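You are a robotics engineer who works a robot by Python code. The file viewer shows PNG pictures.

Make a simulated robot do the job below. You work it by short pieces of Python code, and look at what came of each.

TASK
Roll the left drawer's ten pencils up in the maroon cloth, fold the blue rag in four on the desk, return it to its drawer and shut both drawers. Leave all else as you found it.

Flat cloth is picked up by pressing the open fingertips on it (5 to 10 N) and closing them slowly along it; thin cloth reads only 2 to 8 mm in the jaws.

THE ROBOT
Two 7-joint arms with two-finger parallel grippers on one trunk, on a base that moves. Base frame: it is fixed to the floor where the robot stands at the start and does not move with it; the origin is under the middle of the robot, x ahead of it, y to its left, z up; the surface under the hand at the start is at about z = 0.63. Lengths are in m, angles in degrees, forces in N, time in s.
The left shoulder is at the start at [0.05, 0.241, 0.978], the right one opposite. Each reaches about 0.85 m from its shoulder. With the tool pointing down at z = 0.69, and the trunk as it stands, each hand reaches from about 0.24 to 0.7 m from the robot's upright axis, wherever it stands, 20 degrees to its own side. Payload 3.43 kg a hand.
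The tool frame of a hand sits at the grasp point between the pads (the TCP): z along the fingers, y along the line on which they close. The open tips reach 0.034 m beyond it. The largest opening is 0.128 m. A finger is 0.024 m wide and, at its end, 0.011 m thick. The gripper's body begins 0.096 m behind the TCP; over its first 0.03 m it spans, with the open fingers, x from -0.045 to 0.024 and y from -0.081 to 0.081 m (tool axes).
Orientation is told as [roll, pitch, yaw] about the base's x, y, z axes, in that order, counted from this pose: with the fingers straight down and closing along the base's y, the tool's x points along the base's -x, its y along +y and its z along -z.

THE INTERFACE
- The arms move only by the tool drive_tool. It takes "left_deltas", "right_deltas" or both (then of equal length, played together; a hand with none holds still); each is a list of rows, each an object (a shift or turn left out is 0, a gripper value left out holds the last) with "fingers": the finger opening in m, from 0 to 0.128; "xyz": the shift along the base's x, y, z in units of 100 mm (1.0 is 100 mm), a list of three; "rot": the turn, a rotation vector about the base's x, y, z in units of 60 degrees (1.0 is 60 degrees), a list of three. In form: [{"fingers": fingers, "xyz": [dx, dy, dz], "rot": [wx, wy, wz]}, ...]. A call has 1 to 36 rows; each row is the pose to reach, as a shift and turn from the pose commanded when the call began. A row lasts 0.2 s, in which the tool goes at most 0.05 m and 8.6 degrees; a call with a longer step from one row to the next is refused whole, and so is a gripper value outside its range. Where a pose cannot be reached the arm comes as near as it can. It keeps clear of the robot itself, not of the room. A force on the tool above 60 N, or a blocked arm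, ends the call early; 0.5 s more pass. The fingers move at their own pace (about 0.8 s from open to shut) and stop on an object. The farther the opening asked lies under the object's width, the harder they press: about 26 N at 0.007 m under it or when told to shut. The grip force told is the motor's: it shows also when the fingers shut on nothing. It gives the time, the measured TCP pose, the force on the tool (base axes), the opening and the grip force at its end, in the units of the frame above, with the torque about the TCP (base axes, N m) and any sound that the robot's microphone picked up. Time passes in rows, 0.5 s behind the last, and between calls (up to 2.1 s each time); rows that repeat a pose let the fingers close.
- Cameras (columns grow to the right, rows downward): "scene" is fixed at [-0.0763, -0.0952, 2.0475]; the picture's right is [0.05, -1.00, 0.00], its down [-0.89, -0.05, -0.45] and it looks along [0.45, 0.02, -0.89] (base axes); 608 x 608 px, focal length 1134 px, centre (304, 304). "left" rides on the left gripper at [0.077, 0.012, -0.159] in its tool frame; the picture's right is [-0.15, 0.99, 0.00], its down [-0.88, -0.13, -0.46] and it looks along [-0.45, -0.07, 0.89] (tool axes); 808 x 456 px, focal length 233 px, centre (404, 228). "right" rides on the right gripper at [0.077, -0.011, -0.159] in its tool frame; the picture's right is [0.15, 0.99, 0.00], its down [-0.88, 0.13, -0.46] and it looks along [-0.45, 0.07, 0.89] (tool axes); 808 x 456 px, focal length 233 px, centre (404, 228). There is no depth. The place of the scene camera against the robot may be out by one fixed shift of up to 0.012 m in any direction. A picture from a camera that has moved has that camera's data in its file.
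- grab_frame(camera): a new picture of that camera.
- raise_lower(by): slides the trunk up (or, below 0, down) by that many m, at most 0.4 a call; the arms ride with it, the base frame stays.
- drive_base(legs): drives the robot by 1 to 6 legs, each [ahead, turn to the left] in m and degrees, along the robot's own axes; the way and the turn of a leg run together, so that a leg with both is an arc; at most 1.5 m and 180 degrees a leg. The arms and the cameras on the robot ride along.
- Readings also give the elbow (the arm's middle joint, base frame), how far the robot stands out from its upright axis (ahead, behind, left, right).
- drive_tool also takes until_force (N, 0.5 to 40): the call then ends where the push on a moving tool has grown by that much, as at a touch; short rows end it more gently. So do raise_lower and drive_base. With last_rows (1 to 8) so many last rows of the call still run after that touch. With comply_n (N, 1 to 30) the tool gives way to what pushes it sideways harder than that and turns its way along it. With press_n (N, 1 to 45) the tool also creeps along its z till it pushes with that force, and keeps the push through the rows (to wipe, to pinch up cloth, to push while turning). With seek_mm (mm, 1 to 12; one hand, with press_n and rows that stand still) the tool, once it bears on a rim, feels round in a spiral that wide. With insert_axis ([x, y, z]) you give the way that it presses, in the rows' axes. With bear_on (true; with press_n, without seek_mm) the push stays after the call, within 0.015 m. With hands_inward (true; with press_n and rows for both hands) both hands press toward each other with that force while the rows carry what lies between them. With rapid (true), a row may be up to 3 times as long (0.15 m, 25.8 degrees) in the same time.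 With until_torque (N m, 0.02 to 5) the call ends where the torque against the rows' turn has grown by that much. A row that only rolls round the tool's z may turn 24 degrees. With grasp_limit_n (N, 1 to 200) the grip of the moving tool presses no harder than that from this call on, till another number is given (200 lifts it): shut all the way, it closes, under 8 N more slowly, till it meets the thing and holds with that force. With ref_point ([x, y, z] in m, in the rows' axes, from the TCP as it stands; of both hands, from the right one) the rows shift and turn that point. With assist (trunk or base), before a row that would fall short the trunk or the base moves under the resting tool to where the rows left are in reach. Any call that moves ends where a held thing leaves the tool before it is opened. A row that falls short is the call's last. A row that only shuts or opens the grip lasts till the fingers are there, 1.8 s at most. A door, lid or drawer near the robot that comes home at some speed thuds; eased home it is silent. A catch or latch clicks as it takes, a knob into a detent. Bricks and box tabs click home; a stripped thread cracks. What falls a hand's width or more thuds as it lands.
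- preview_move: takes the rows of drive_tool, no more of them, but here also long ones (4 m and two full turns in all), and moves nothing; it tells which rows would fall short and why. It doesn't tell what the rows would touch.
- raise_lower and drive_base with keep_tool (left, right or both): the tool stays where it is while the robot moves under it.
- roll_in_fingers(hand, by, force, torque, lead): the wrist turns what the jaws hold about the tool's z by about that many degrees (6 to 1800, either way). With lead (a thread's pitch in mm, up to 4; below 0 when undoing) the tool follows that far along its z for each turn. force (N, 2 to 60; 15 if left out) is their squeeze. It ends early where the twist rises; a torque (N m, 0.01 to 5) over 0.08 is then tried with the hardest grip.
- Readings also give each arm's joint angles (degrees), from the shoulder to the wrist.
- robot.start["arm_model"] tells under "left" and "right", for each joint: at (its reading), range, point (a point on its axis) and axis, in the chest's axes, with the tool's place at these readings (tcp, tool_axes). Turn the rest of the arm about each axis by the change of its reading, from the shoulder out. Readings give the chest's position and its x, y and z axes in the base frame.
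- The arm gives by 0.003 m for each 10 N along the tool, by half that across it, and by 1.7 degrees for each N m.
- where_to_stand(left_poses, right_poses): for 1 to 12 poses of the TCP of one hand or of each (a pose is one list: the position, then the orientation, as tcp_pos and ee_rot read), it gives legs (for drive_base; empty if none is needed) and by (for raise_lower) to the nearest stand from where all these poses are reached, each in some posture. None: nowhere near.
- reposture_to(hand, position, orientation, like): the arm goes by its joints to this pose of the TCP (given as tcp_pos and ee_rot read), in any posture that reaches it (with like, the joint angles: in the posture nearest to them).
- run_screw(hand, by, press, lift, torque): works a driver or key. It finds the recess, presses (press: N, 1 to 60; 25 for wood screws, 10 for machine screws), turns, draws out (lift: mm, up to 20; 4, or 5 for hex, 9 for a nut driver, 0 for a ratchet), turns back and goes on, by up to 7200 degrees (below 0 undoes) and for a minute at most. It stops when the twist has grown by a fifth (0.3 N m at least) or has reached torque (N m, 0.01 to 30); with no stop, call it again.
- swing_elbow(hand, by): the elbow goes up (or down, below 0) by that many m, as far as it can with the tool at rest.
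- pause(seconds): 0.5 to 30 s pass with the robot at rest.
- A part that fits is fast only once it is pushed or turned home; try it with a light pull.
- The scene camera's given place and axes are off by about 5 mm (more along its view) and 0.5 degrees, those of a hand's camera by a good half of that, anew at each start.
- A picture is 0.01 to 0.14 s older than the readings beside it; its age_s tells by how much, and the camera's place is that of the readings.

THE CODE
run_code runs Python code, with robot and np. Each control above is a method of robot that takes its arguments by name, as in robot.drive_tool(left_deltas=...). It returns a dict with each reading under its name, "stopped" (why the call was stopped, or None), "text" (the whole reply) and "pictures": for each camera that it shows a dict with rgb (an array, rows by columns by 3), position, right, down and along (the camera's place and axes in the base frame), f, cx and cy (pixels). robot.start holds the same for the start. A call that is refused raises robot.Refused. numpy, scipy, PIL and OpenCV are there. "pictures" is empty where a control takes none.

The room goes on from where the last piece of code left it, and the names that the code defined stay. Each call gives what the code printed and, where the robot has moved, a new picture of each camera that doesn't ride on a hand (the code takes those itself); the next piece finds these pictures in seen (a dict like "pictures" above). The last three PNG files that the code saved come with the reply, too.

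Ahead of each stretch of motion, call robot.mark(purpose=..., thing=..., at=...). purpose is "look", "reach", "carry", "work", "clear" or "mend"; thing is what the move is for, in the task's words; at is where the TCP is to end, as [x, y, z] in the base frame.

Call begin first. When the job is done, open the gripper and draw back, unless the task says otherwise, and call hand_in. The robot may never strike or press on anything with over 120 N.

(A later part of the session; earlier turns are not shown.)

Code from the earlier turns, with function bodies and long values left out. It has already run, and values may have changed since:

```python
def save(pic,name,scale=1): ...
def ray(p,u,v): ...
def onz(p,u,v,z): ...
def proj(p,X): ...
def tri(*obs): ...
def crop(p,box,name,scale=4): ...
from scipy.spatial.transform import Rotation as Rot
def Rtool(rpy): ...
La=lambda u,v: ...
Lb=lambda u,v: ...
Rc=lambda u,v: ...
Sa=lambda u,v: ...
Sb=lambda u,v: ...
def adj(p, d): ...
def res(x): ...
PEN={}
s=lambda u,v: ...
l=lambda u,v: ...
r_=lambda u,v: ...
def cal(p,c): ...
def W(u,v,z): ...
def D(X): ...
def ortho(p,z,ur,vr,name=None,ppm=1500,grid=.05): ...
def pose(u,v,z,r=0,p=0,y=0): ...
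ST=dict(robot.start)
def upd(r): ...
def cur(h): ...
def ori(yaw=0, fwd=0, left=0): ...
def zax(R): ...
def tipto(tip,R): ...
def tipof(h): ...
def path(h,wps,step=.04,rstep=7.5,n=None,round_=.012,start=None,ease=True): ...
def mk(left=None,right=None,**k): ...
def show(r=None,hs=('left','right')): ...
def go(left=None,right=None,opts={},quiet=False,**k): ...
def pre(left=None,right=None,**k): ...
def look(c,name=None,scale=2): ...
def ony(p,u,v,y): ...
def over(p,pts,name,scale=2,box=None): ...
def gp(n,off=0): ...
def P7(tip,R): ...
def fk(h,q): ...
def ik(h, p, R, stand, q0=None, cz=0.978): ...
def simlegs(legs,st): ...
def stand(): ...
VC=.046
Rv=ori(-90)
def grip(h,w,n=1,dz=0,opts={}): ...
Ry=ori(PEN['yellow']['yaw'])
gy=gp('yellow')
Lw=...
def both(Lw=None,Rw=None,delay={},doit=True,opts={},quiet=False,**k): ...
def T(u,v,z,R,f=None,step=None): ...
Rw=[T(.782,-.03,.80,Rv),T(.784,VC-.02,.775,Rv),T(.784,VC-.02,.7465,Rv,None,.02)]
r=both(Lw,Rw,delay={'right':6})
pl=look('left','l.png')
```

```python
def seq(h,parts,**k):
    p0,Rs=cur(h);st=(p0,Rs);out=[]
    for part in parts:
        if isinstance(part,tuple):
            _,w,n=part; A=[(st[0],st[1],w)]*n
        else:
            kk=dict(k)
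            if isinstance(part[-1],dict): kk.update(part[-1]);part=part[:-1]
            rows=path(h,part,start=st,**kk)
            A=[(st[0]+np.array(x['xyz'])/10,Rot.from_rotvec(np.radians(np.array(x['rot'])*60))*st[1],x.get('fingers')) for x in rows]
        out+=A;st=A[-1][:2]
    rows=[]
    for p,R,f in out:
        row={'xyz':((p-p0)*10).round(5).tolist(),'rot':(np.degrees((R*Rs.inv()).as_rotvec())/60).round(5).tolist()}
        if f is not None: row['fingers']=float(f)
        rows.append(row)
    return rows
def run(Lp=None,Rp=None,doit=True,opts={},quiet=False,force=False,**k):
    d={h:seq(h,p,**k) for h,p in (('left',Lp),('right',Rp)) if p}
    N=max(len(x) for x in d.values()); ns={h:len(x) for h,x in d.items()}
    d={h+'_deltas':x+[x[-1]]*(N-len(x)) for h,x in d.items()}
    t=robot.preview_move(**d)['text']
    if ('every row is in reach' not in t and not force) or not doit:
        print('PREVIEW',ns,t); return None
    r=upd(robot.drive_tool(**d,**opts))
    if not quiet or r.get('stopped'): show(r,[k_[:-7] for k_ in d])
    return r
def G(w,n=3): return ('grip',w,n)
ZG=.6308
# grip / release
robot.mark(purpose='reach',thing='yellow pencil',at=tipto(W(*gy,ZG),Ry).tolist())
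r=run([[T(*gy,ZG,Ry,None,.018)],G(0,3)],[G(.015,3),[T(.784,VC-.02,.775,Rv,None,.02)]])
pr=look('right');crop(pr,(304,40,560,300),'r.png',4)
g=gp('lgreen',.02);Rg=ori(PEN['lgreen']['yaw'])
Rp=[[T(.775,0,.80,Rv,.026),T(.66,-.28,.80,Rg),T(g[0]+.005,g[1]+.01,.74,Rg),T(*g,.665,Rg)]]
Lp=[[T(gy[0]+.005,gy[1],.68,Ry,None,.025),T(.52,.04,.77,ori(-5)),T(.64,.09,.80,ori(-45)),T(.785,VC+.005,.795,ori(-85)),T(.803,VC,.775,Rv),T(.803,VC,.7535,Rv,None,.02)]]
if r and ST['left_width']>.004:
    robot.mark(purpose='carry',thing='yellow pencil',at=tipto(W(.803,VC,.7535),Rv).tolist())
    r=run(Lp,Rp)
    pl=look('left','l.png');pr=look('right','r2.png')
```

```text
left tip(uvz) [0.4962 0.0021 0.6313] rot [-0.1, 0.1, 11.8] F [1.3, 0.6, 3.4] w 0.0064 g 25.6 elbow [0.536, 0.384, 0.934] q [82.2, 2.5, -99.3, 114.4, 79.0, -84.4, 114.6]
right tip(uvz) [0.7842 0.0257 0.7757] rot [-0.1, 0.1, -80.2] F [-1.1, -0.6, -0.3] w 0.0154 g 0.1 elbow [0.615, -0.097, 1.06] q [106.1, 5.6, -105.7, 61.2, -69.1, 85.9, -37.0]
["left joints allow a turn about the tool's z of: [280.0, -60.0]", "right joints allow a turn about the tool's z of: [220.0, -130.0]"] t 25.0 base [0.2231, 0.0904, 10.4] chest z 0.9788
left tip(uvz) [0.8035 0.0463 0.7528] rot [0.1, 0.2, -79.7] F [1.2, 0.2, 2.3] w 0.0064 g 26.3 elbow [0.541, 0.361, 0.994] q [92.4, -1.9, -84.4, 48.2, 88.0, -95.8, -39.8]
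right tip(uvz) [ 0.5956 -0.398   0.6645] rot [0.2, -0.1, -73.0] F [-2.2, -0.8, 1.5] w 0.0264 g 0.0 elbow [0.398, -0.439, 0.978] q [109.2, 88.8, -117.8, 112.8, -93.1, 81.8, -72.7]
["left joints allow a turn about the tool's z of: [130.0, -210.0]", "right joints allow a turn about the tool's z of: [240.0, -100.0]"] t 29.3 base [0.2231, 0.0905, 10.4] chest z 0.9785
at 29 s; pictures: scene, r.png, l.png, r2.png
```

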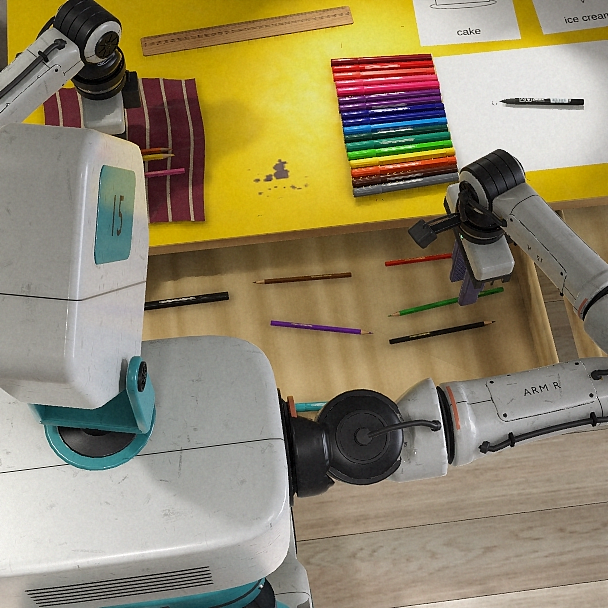

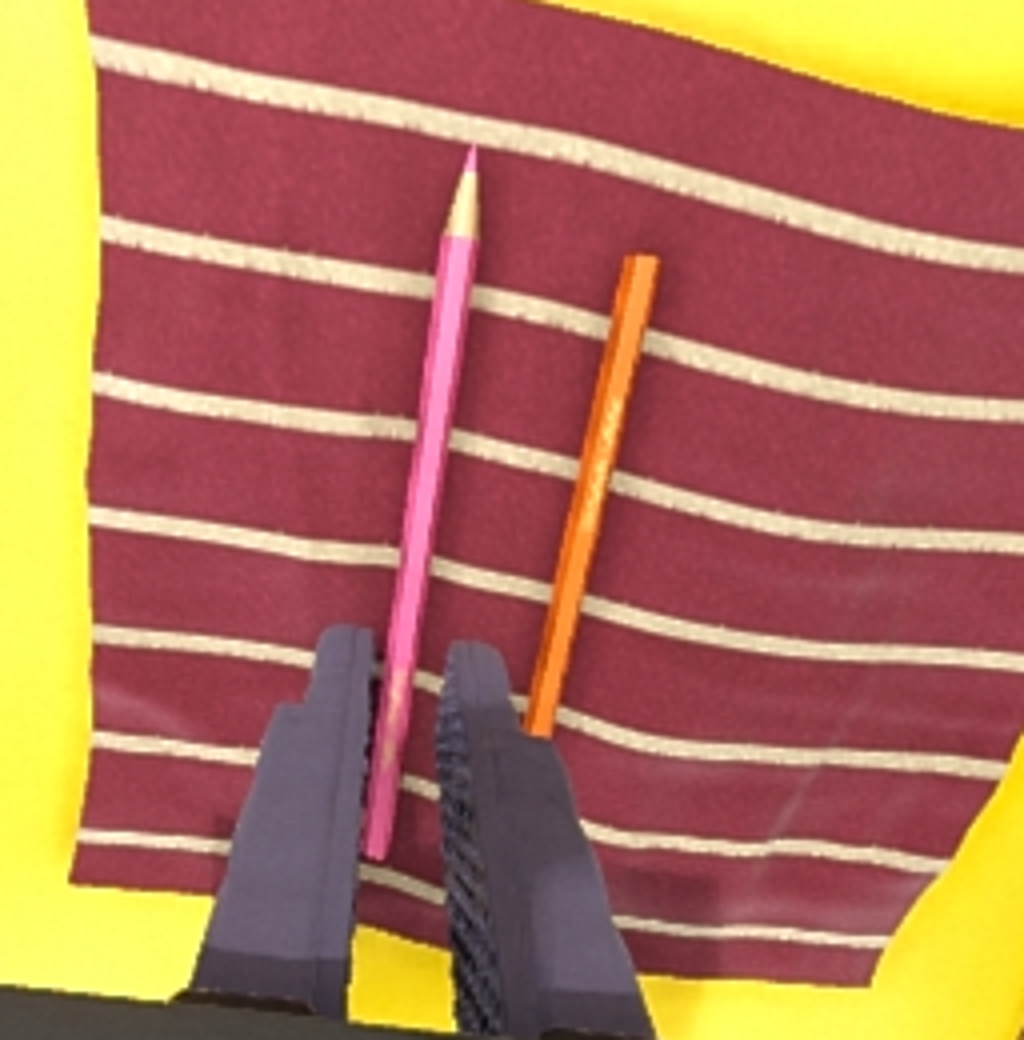

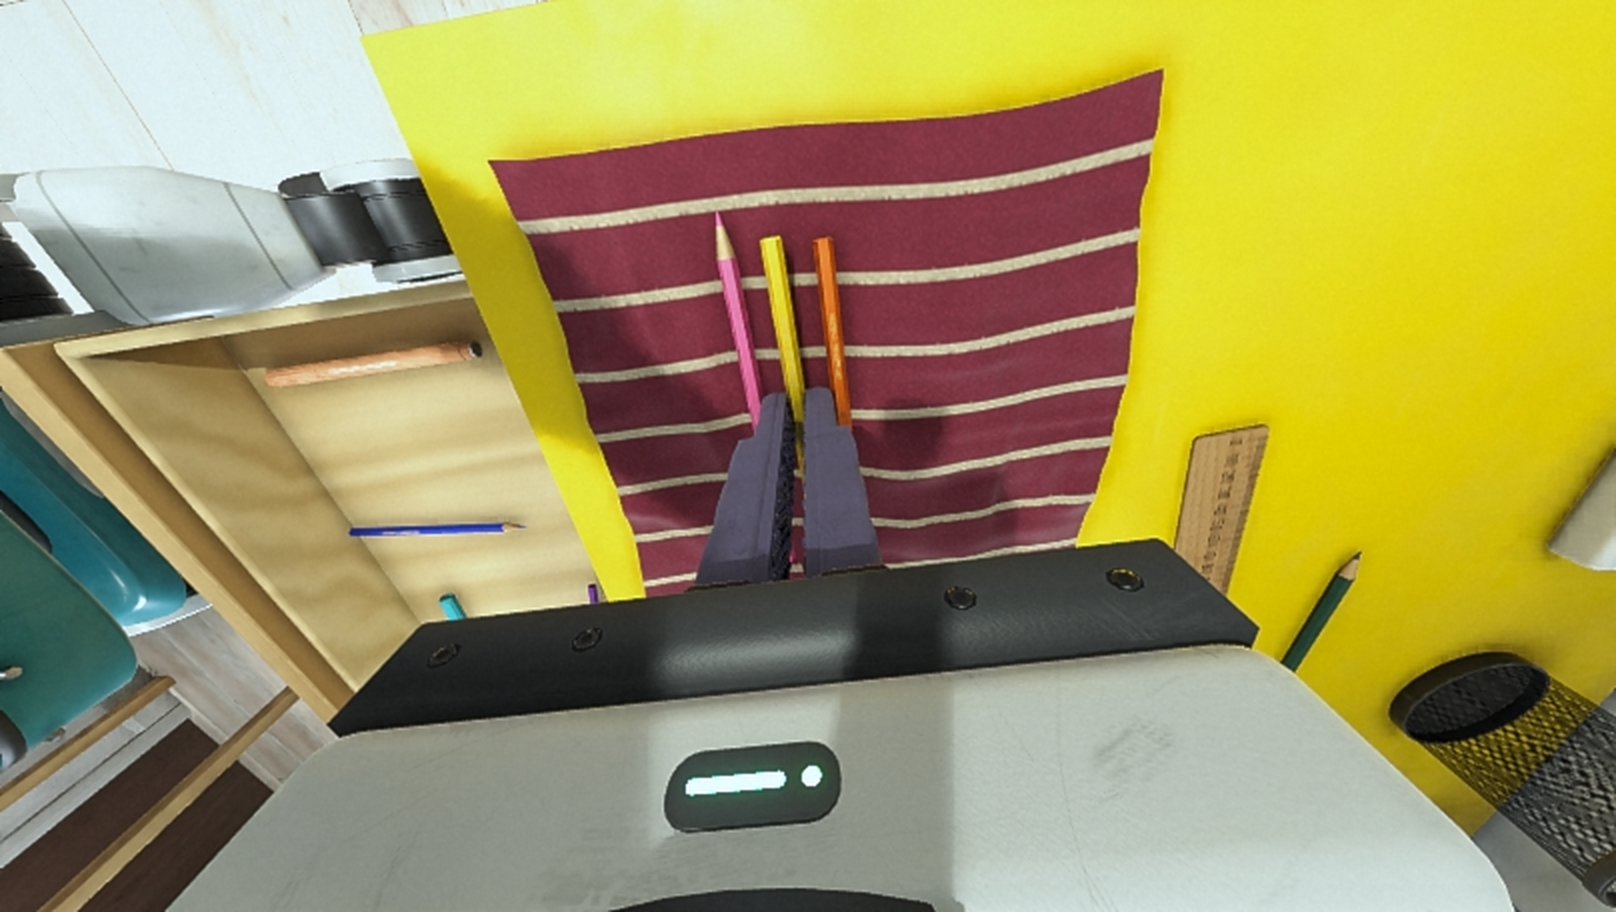

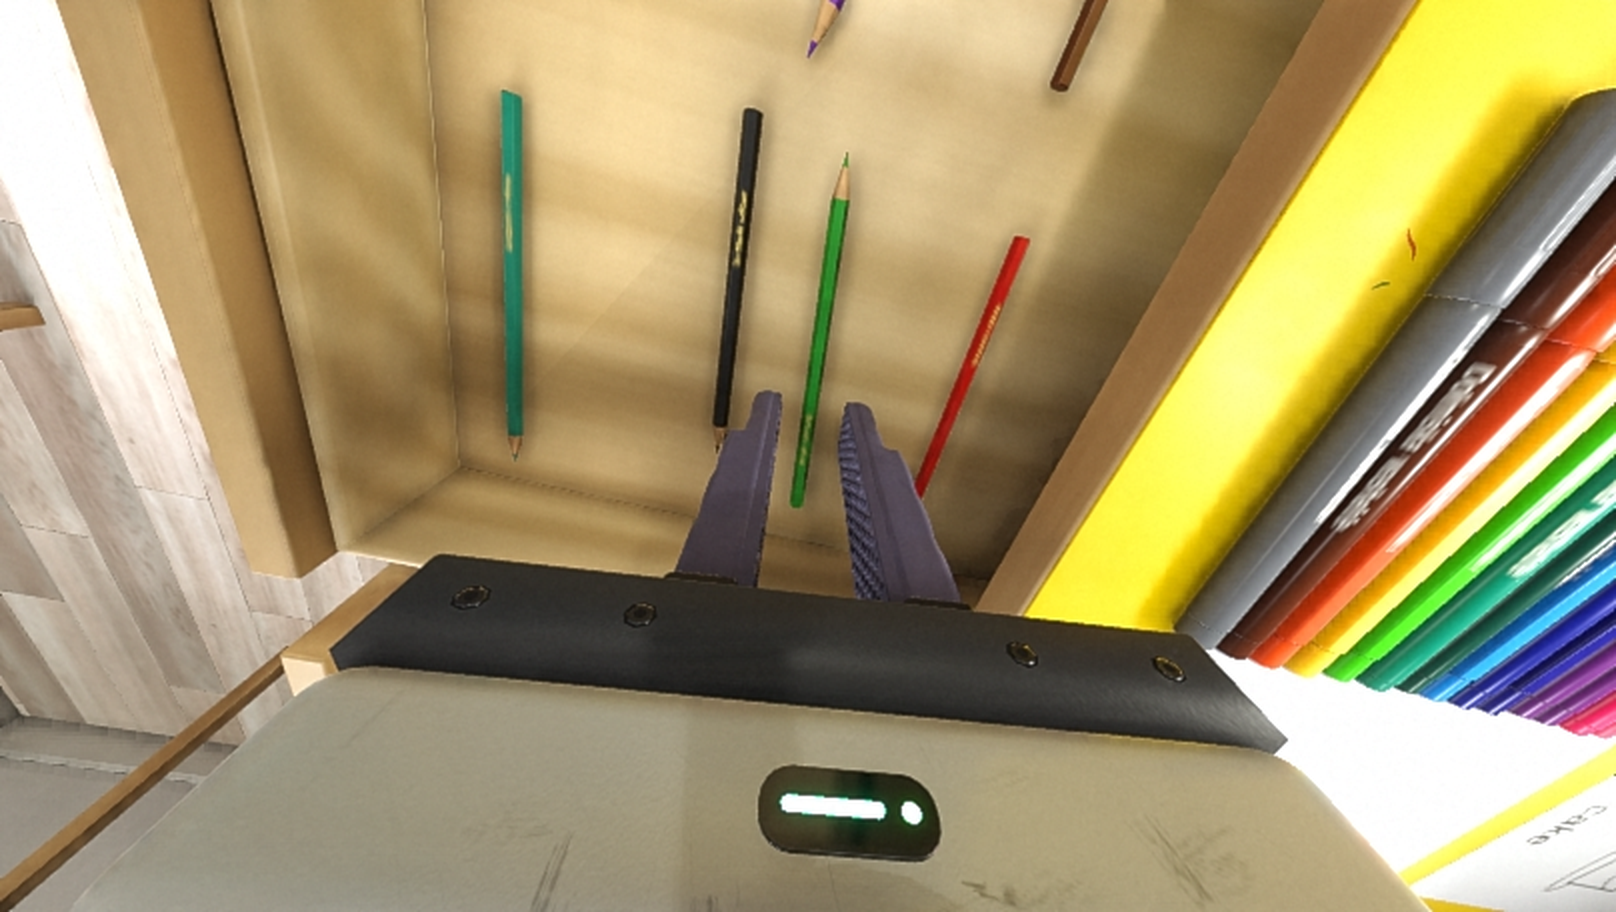

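```python
robot.mark(purpose='reach',thing='light green pencil',at=tipto(W(*g,ZG),Rg).tolist())
r=run([G(.014,3),[T(.803,VC,.78,Rv,None,.02)]],[[T(*g,ZG-.0005,Rg,None,.018)],G(0,3)])
pl=look('left');ortho(pl,.7485,(.69,.96),(-.09,.18),'a.png',ppm=3000,grid=.02)
gb=gp('blue');Rb=ori(PEN['blue']['yaw'])
Lp=[[T(.775,.06,.80,ori(-80),.026),T(.60,.05,.79,ori(-25)),T(gb[0]+.01,gb[1]+.01,.73,Rb),T(*gb,.665,Rb)]]
Rp=[[T(*g,.72,Rg,None,.03),T(g[0]+.005,g[1]+.02,.795,Rg),T(.76,-.17,.81,Rv),T(.792,VC-.03,.795,Rv),T(.7935,VC-.02,.775,Rv),T(.7935,VC-.02,.7535,Rv,None,.02)]]
if r and ST['right_width']>.004:
    robot.mark(purpose='carry',thing='light green pencil',at=tipto(W(.7935,VC-.02,.7535),Rv).tolist())
    r=run(Lp,Rp)
    pl=look('left','l.png',1.5);pr=look('right');crop(pr,(304,40,560,300),'r.png',4)
```

```text
left tip(uvz) [0.8024 0.0461 0.7805] rot [0.1, 0.2, -80.2] F [0.6, 0.4, -1.1] w 0.0144 g 0.0 elbow [0.54, 0.358, 1.012] q [96.1, -2.4, -85.4, 47.1, 91.4, -97.4, -40.7]
right tip(uvz) [ 0.5957 -0.3981  0.6305] rot [0.1, 0.0, -73.0] F [-1.1, 0.1, 1.4] w 0.0064 g 25.5 elbow [0.405, -0.437, 0.976] q [105.0, 87.4, -120.0, 111.4, -95.0, 75.7, -72.3]
["left joints allow a turn about the tool's z of: [130.0, -210.0]", "right joints allow a turn about the tool's z of: [240.0, -100.0]"] t 30.9 base [0.2231, 0.0904, 10.4] chest z 0.9772
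left tip(uvz) [ 0.4925 -0.0571  0.665 ] rot [-0.4, 0.0, 4.1] F [0.0, 1.5, 1.8] w 0.0264 g 0.1 elbow [0.542, 0.326, 0.965] q [88.1, -8.3, -96.5, 104.7, 86.4, -84.1, 107.1]
right tip(uvz) [0.7934 0.0261 0.7531] rot [-0.1, 0.0, -79.8] F [-1.4, -0.5, 0.3] w 0.0064 g 25.6 elbow [0.617, -0.09, 1.046] q [103.8, 4.4, -106.8, 58.4, -69.9, 84.4, -39.0]
["left joints allow a turn about the tool's z of: [280.0, -60.0]", "right joints allow a turn about the tool's z of: [220.0, -130.0]"] t 35.4 base [0.2231, 0.0905, 10.4] chest z 0.9777
at 35 s; pictures: scene, a.png, l.png, r.png
```

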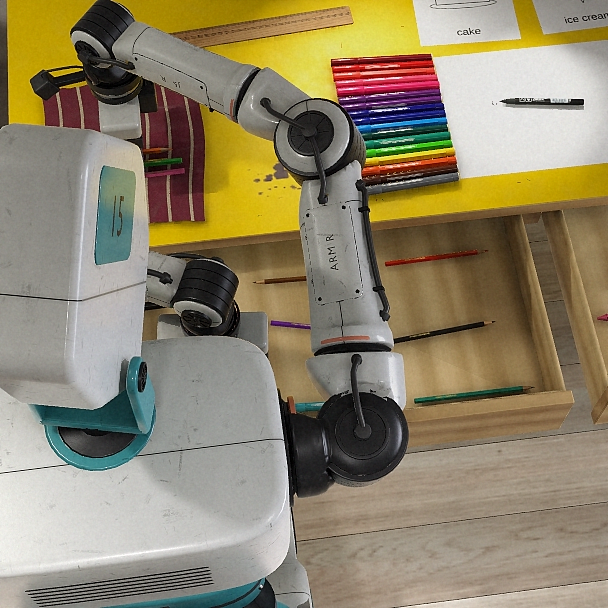

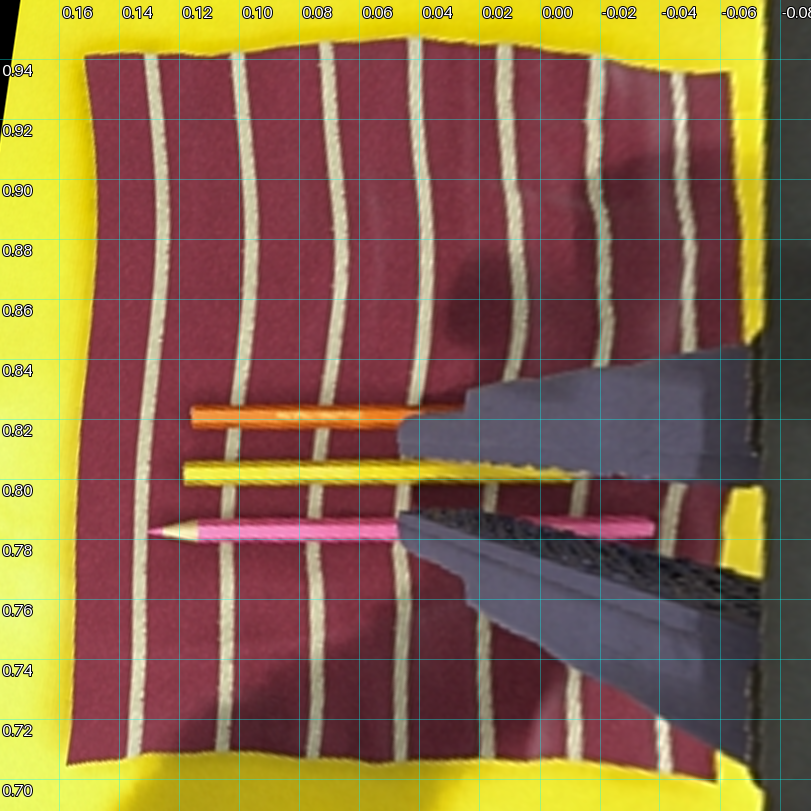

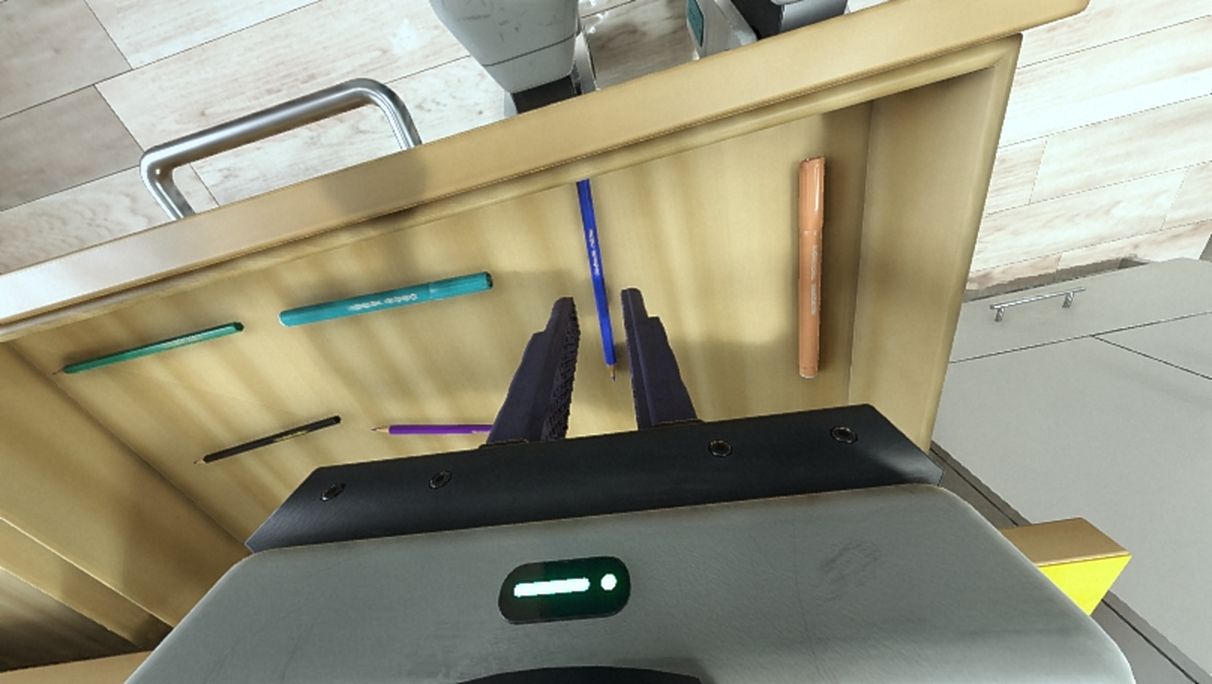

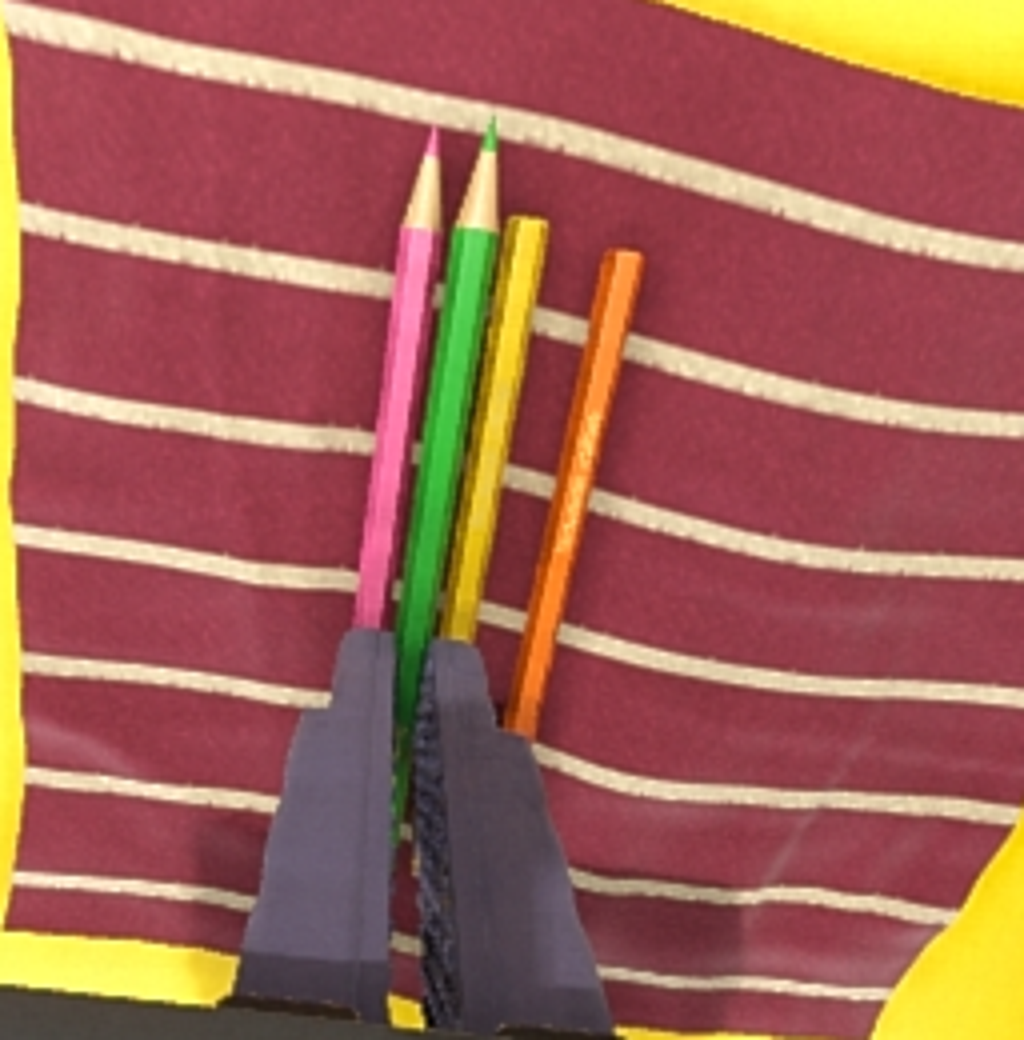

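```python
robot.mark(purpose='reach',thing='blue pencil',at=tipto(W(*gb,ZG),Rb).tolist())
r=run([[T(*gb,ZG-.0003,Rb,None,.018)],G(0,3)],[G(.014,3),[T(.7935,VC-.02,.78,Rv,None,.02)]])
pr=look('right');ortho(pr,.7485,(.76,.86),(-.07,.16),'a.png',ppm=5000,grid=.02)
g=gp('dgreen',.02)+[.002,0];Rg=ori(PEN['dgreen']['yaw'])
Rp=[[T(.78,0,.80,Rv,.022),T(.60,-.29,.80,Rg),T(g[0]+.02,g[1]+.01,.76,Rg),T(g[0]+.003,g[1],.715,Rg)]]
Lp=[[T(gb[0]+.006,gb[1],.68,Rb,None,.025),T(.52,.02,.77,ori(-10)),T(.64,.09,.80,ori(-45)),T(.795,VC+.005,.795,ori(-85)),T(.8125,VC,.775,Rv),T(.8125,VC,.7535,Rv,None,.02)]]
if r and ST['left_width']>.004:
    robot.mark(purpose='carry',thing='blue pencil',at=tipto(W(.8125,VC,.7535),Rv).tolist())
    r=run(Lp,Rp)
    pr=look('right','r.png',1.5);pl=look('left');crop(pl,(274,60,530,300),'l.png',4)
```

```text
left tip(uvz) [ 0.4921 -0.0575  0.6306] rot [0.2, -0.5, 4.1] F [1.0, 1.1, 4.0] w 0.0064 g 26.5 elbow [0.541, 0.321, 0.947] q [85.0, -9.3, -100.8, 103.2, 82.4, -81.8, 107.4]
right tip(uvz) [0.7934 0.0255 0.7803] rot [-0.1, 0.0, -80.4] F [-1.0, -2.0, -0.9] w 0.0144 g 0.1 elbow [0.614, -0.089, 1.058] q [106.0, 4.2, -105.5, 57.3, -68.8, 87.1, -39.1]
["left joints allow a turn about the tool's z of: [280.0, -80.0]", "right joints allow a turn about the tool's z of: [220.0, -130.0]"] t 37.1 base [0.2231, 0.0904, 10.4] chest z 0.9777
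left tip(uvz) [0.813  0.0459 0.7532] rot [-0.1, 0.4, -80.1] F [-0.6, 0.6, 3.7] w 0.0064 g 26.3 elbow [0.542, 0.347, 0.996] q [93.0, -4.4, -85.1, 42.5, 88.4, -95.7, -43.4]
right tip(uvz) [ 0.4574 -0.4092  0.7146] rot [-0.1, 0.0, -79.9] F [-1.3, -0.4, 0.1] w 0.0224 g 0.1 elbow [0.248, -0.439, 0.939] q [106.4, 117.9, -99.5, 134.0, -91.9, 99.1, -73.4]
["left joints allow a turn about the tool's z of: [120.0, -210.0]", "right joints allow a turn about the tool's z of: [240.0, -100.0]"] t 41.3 base [0.2231, 0.0904, 10.4] chest z 0.9778
at 41 s; pictures: scene, a.png, r.png, l.png
```

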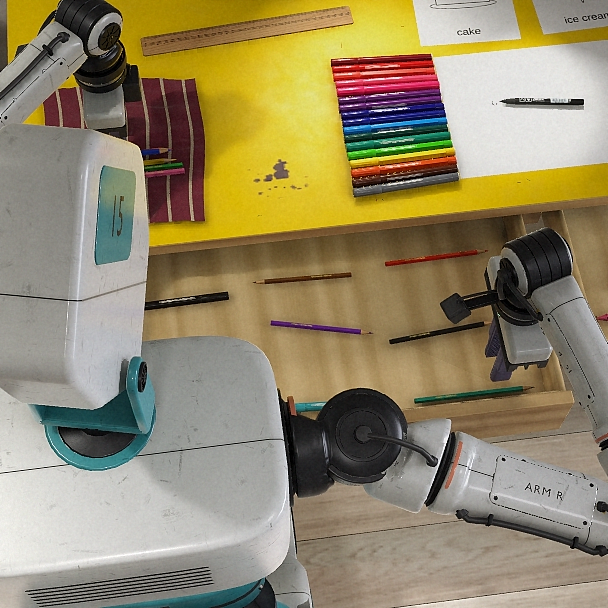

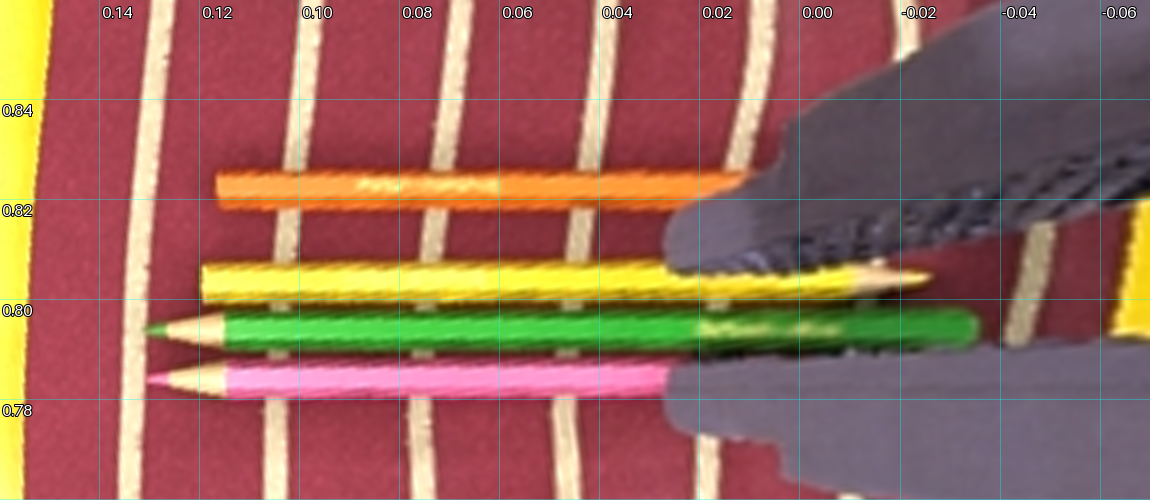

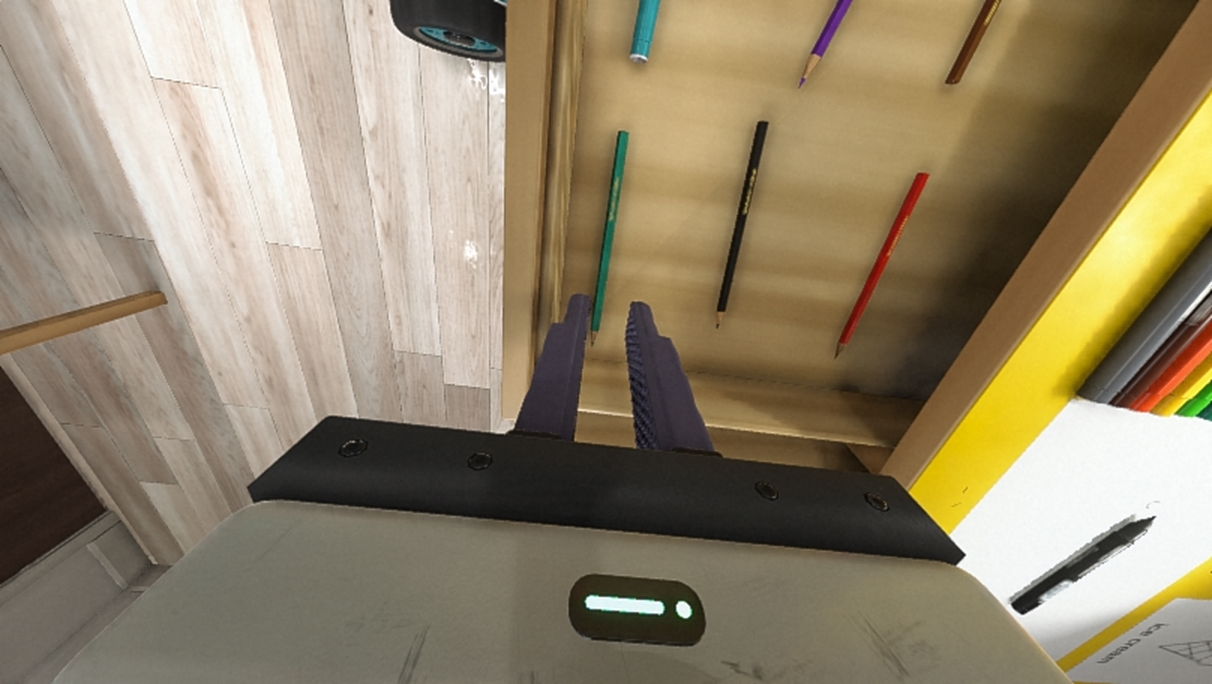

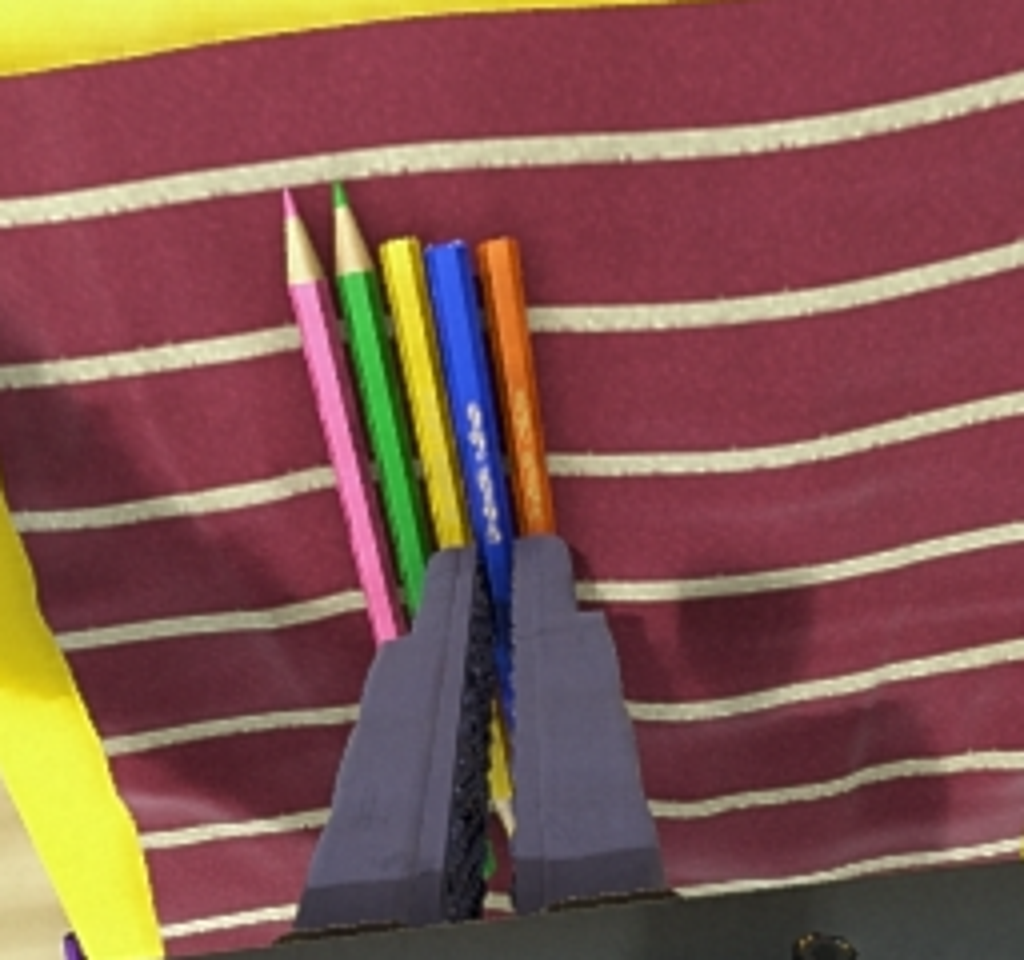

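```python
print('wall',[D(onz(pr,a/1.5,b/1.5,.63)).round(4) for a,b in ((574,130),(565,250))],'pencil',D(onz(pr,623/1.5,131/1.5,.634)).round(4))
robot.mark(purpose='reach',thing='dark green pencil',at=tipto(W(*g,ZG),Rg).tolist())
r=run([G(.014,3),[T(.8125,VC,.785,Rv,None,.02),T(.79,.09,.81,Rv),T(.72,.26,.81,Rv)]],[[T(g[0],g[1],.665,Rg,None,.03),T(*g,ZG-.0003,Rg,None,.018)],G(0,3)])
def carry(n,g,Rg,u,z,off=.02,lift=(.005,0)):
    Rp=[[T(g[0]+lift[0],g[1]+lift[1],.72,Rg,None,.03),T(g[0]+2*lift[0]+.01,g[1]+.02,.795,Rg),T(u-.03,-.15,.812,Rv),T(u-.001,VC-off-.01,z+.04,Rv),T(u,VC-off,z+.02,Rv),T(u,VC-off,z,Rv,None,.02)]]
    robot.mark(purpose='carry',thing=n+' pencil',at=tipto(W(u,VC-off,z),Rv).tolist())
    return run(None,Rp)
if r and ST['right_width']>.004:
    r=carry('dark green',g,Rg,.7890,.7535)
    pr=look('right');crop(pr,(304,40,560,300),'r.png',4);pl=look('left','l.png')
```

```text
wall [array([ 0.4207, -0.3116,  0.63  ]), array([ 0.4221, -0.3923,  0.63  ])] pencil [ 0.4535 -0.3077  0.634 ]
left tip(uvz) [0.7196 0.261  0.8101] rot [0.0, -0.2, -80.1] F [0.7, -1.0, 0.4] w 0.0144 g 0.1 elbow [0.438, 0.567, 1.004] q [95.2, 41.5, -78.8, 93.9, 95.2, -104.2, -36.9]
right tip(uvz) [ 0.4556 -0.4101  0.6311] rot [0.2, 0.1, -80.4] F [-1.4, -0.7, 1.1] w 0.0064 g 25.8 elbow [0.244, -0.439, 0.945] q [101.2, 118.0, -114.9, 132.0, -104.0, 82.4, -73.4]
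["left joints allow a turn about the tool's z of: [130.0, -210.0]", "right joints allow a turn about the tool's z of: [260.0, -100.0]"] t 44.3 base [0.2231, 0.0904, 10.4] chest z 0.9781
right tip(uvz) [0.7887 0.0268 0.7533] rot [0.0, -0.1, -79.9] F [-0.3, -1.5, 0.9] w 0.0064 g 26.4 elbow [0.624, -0.097, 1.012] q [96.4, 6.2, -92.2, 60.2, -83.8, 91.9, -35.9]
["right joints allow a turn about the tool's z of: [210.0, -130.0]"] t 49.4 base [0.2231, 0.0904, 10.4] chest z 0.978
at 49 s; pictures: scene, r.png, l.png
```

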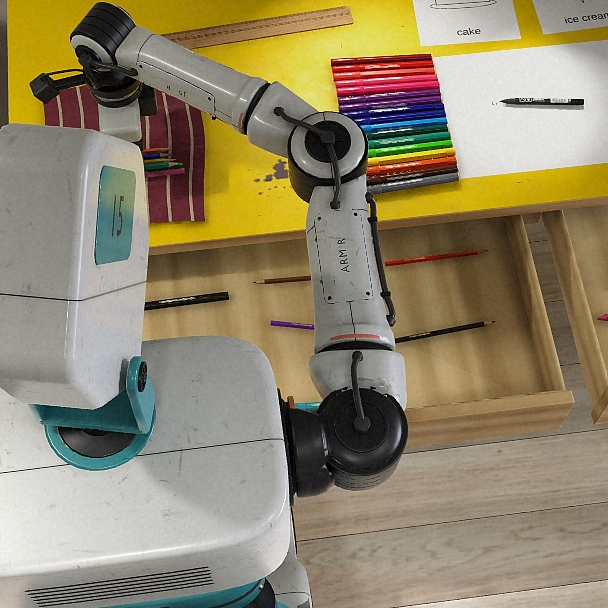

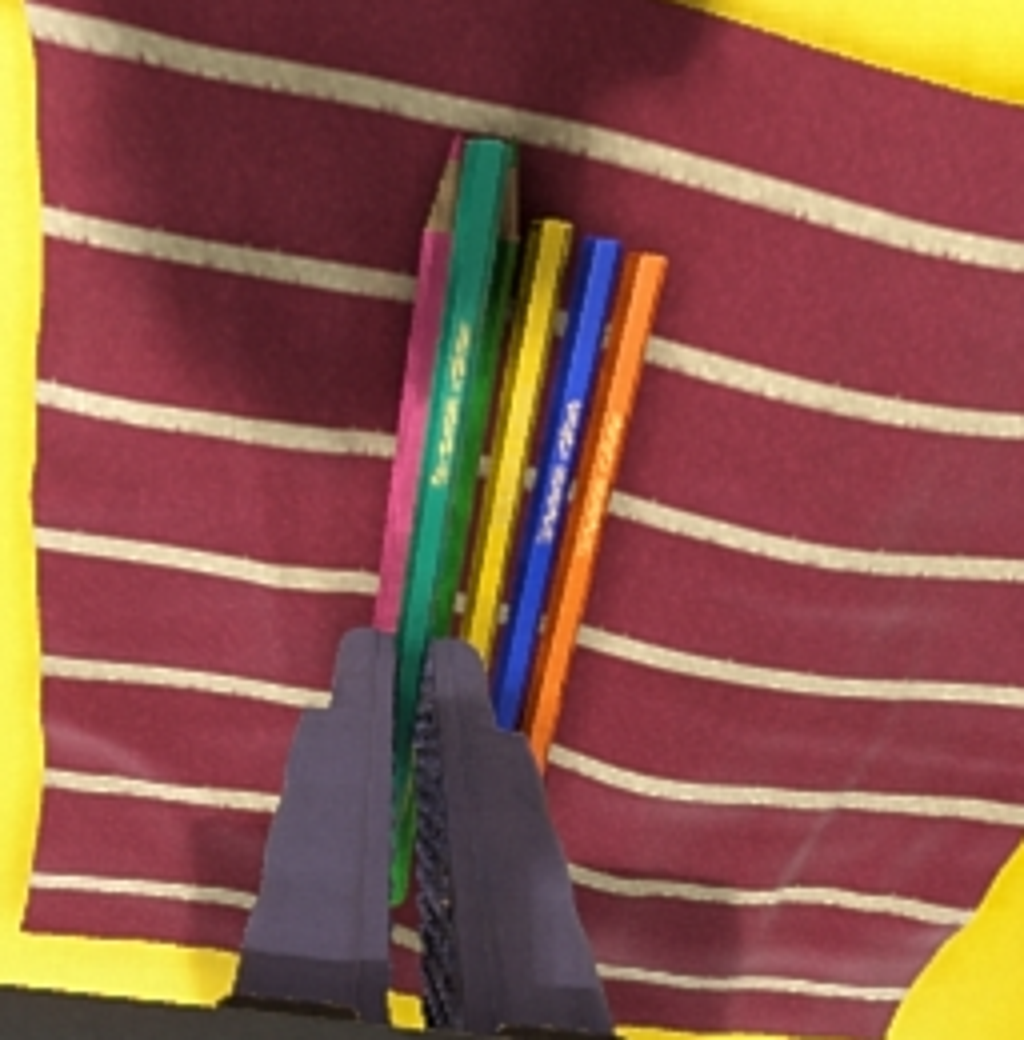

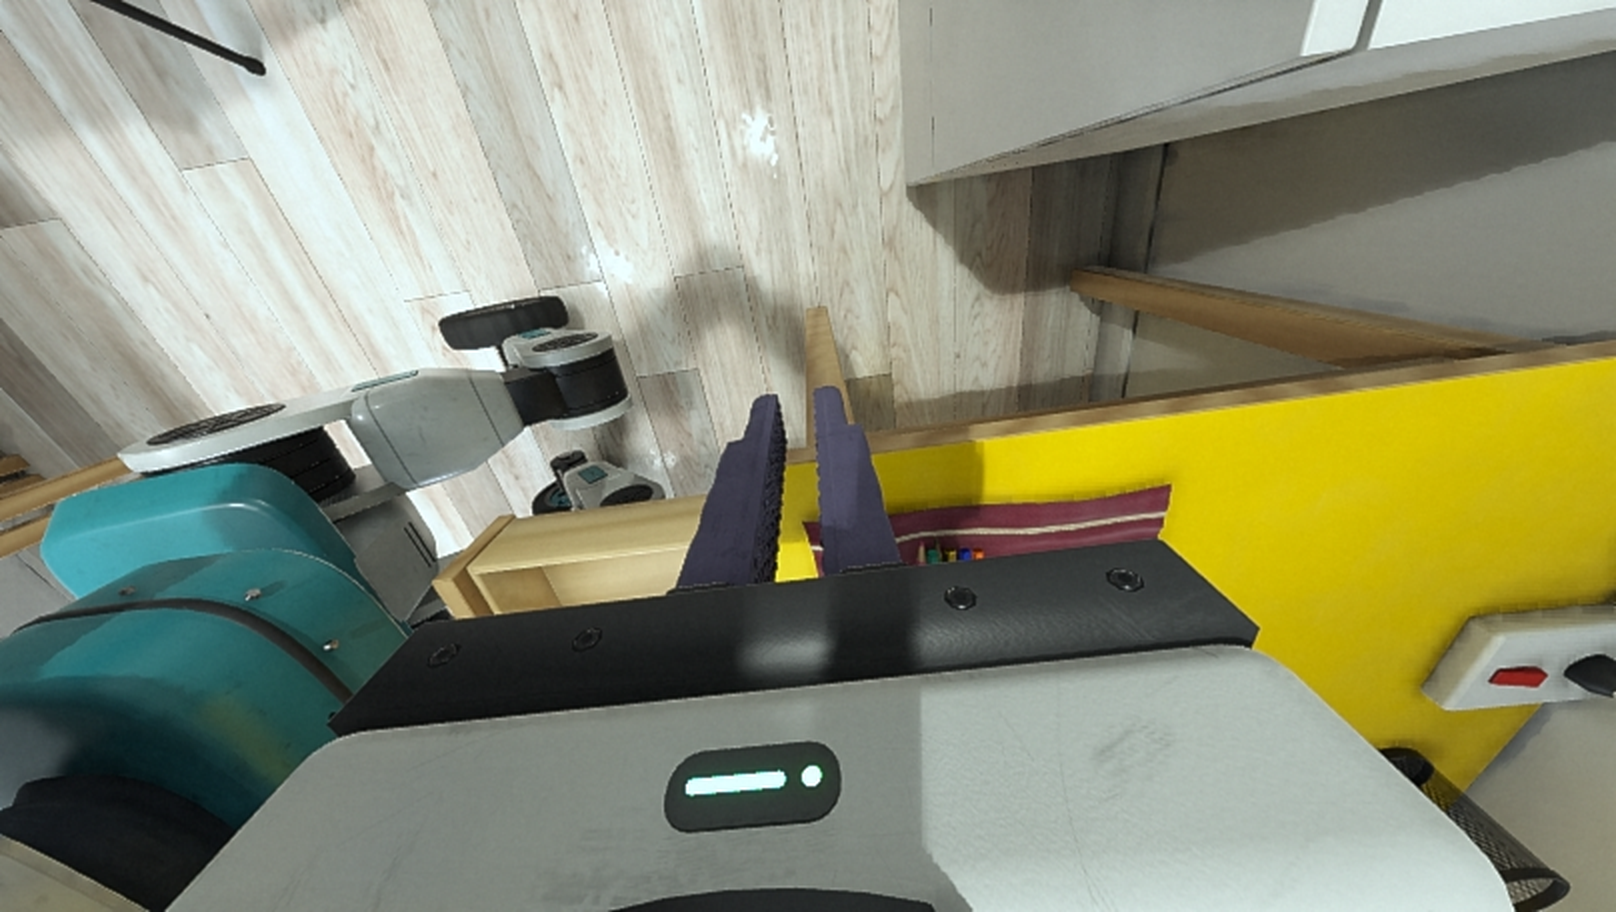

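```python
pl4=pl
def release(name):
    p=D(tipof('right'));robot.mark(purpose='clear',thing=name+' pencil',at=tipto(W(p[0],p[1],p[2]+.03),Rv).tolist())
    r=run(None,[G(.014,3),[T(p[0],p[1],p[2]+.03,Rv,None,.02)]],quiet=True,ease=False)
    pr=look('right');crop(pr,(334,40,510,280),'a.png',4);return pr
def fetch(n,off=.02,tilt=0,w=.026):
    g=gp(n,off);Rg=ori(PEN[n]['yaw'],tilt);p=D(tipof('right'))
    robot.mark(purpose='reach',thing=n+' pencil',at=tipto(W(*g,ZG),Rg).tolist())
    r=run(None,[[T(p[0]-.012,p[1]-.03,.805,Rv,w),T(g[0]+.04,g[1]+.08,.80,Rg),T(g[0]+.003,g[1]+.005,.73,Rg),T(*g,.665,Rg),T(*g,ZG-.0003,Rg,None,.018)],G(0,3)])
    return g,Rg,r
release('dark green')
g,Rg,r=fetch('black')
if r and ST['right_width']>.004:
    r=carry('black',g,Rg,.8172,.7535)
    pr=look('right');crop(pr,(334,40,510,280),'r.png',4)
```

```text
right tip(uvz) [ 0.5506 -0.3848  0.6304] rot [0.0, 0.2, -75.7] F [-1.1, -1.1, 1.9] w 0.0064 g 26.0 elbow [0.367, -0.446, 0.976] q [83.1, 94.6, -99.2, 121.1, -97.8, 75.9, -66.7]
["right joints allow a turn about the tool's z of: [230.0, -100.0]"] t 56.6 base [0.2231, 0.0904, 10.4] chest z 0.9783
right tip(uvz) [0.8176 0.0263 0.7535] rot [-0.1, -0.2, -79.6] F [-0.7, 0.5, 1.2] w 0.0064 g 25.6 elbow [0.62, -0.07, 0.998] q [93.4, 1.1, -86.5, 47.4, -90.0, 95.1, -43.7]
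["right joints allow a turn about the tool's z of: [210.0, -120.0]"] t 61.3 base [0.2231, 0.0904, 10.4] chest z 0.9783
at 61 s; pictures: scene, a.png, r.png
```

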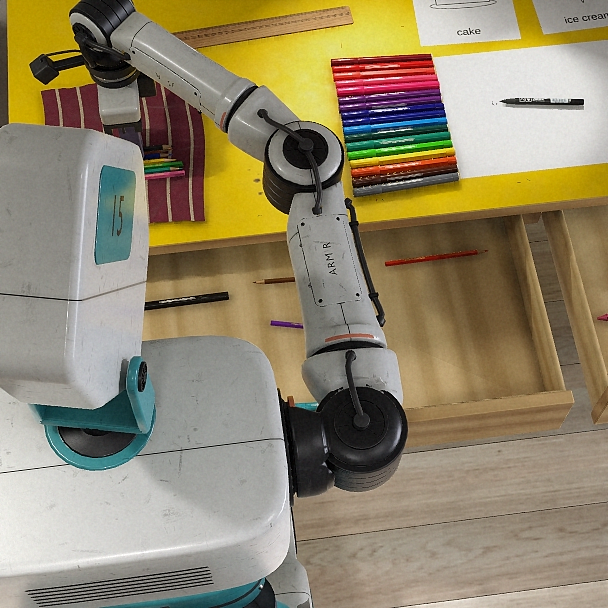

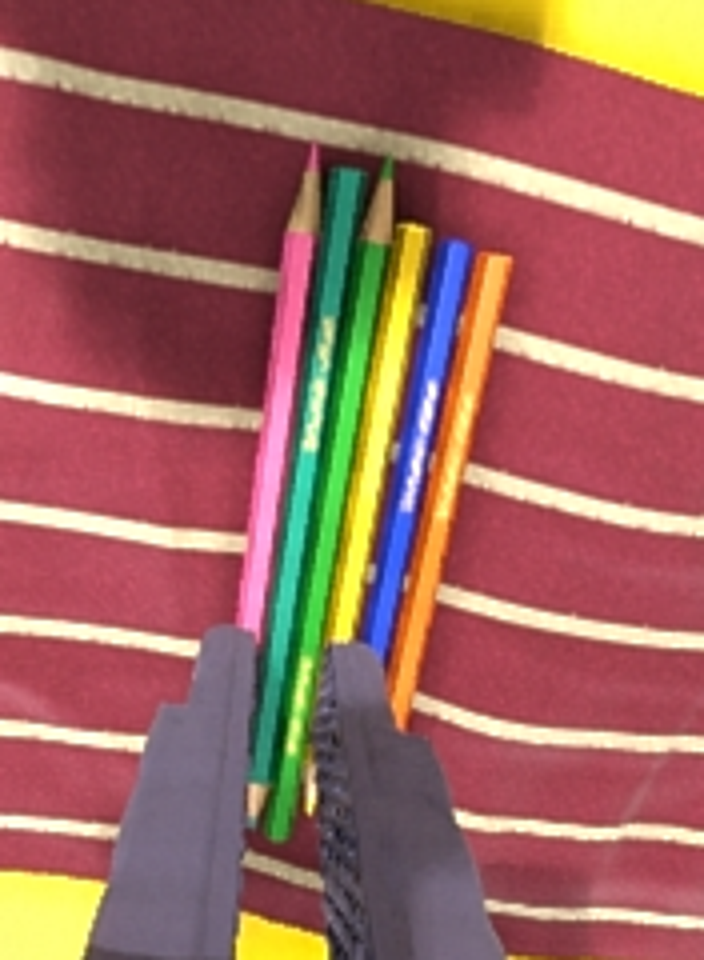

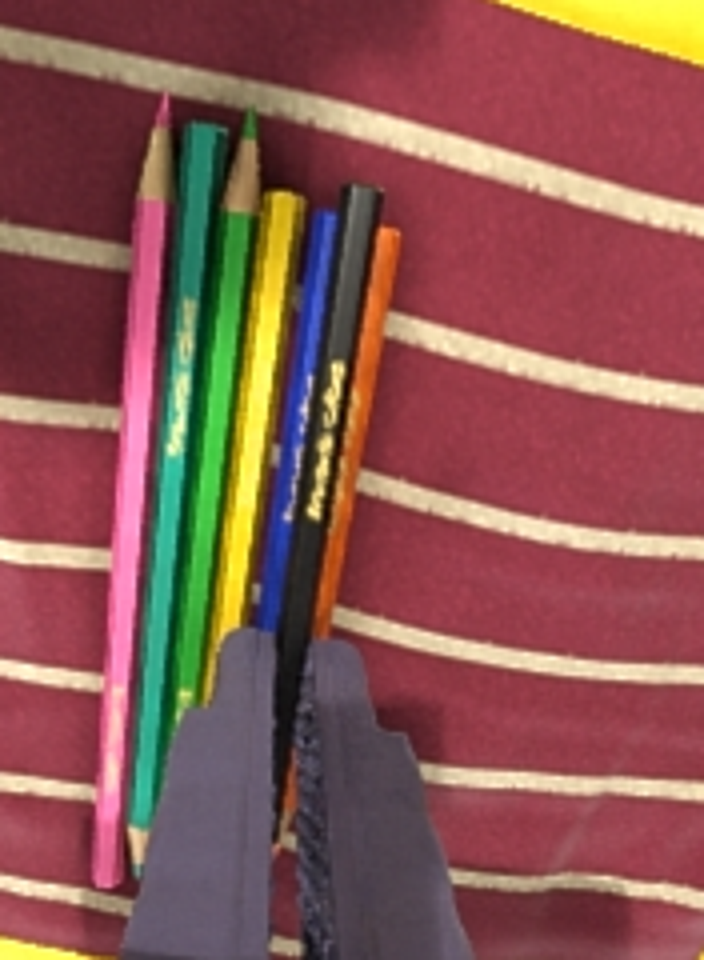

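```python
ortho(pr,.7485,(.76,.86),(-.07,.16),'a.png',ppm=6000,grid=.01)
crop(look('left'),(420,240,520,290),'b.png',12)
```

```text
at 61 s; pictures: a.png, b.png
```

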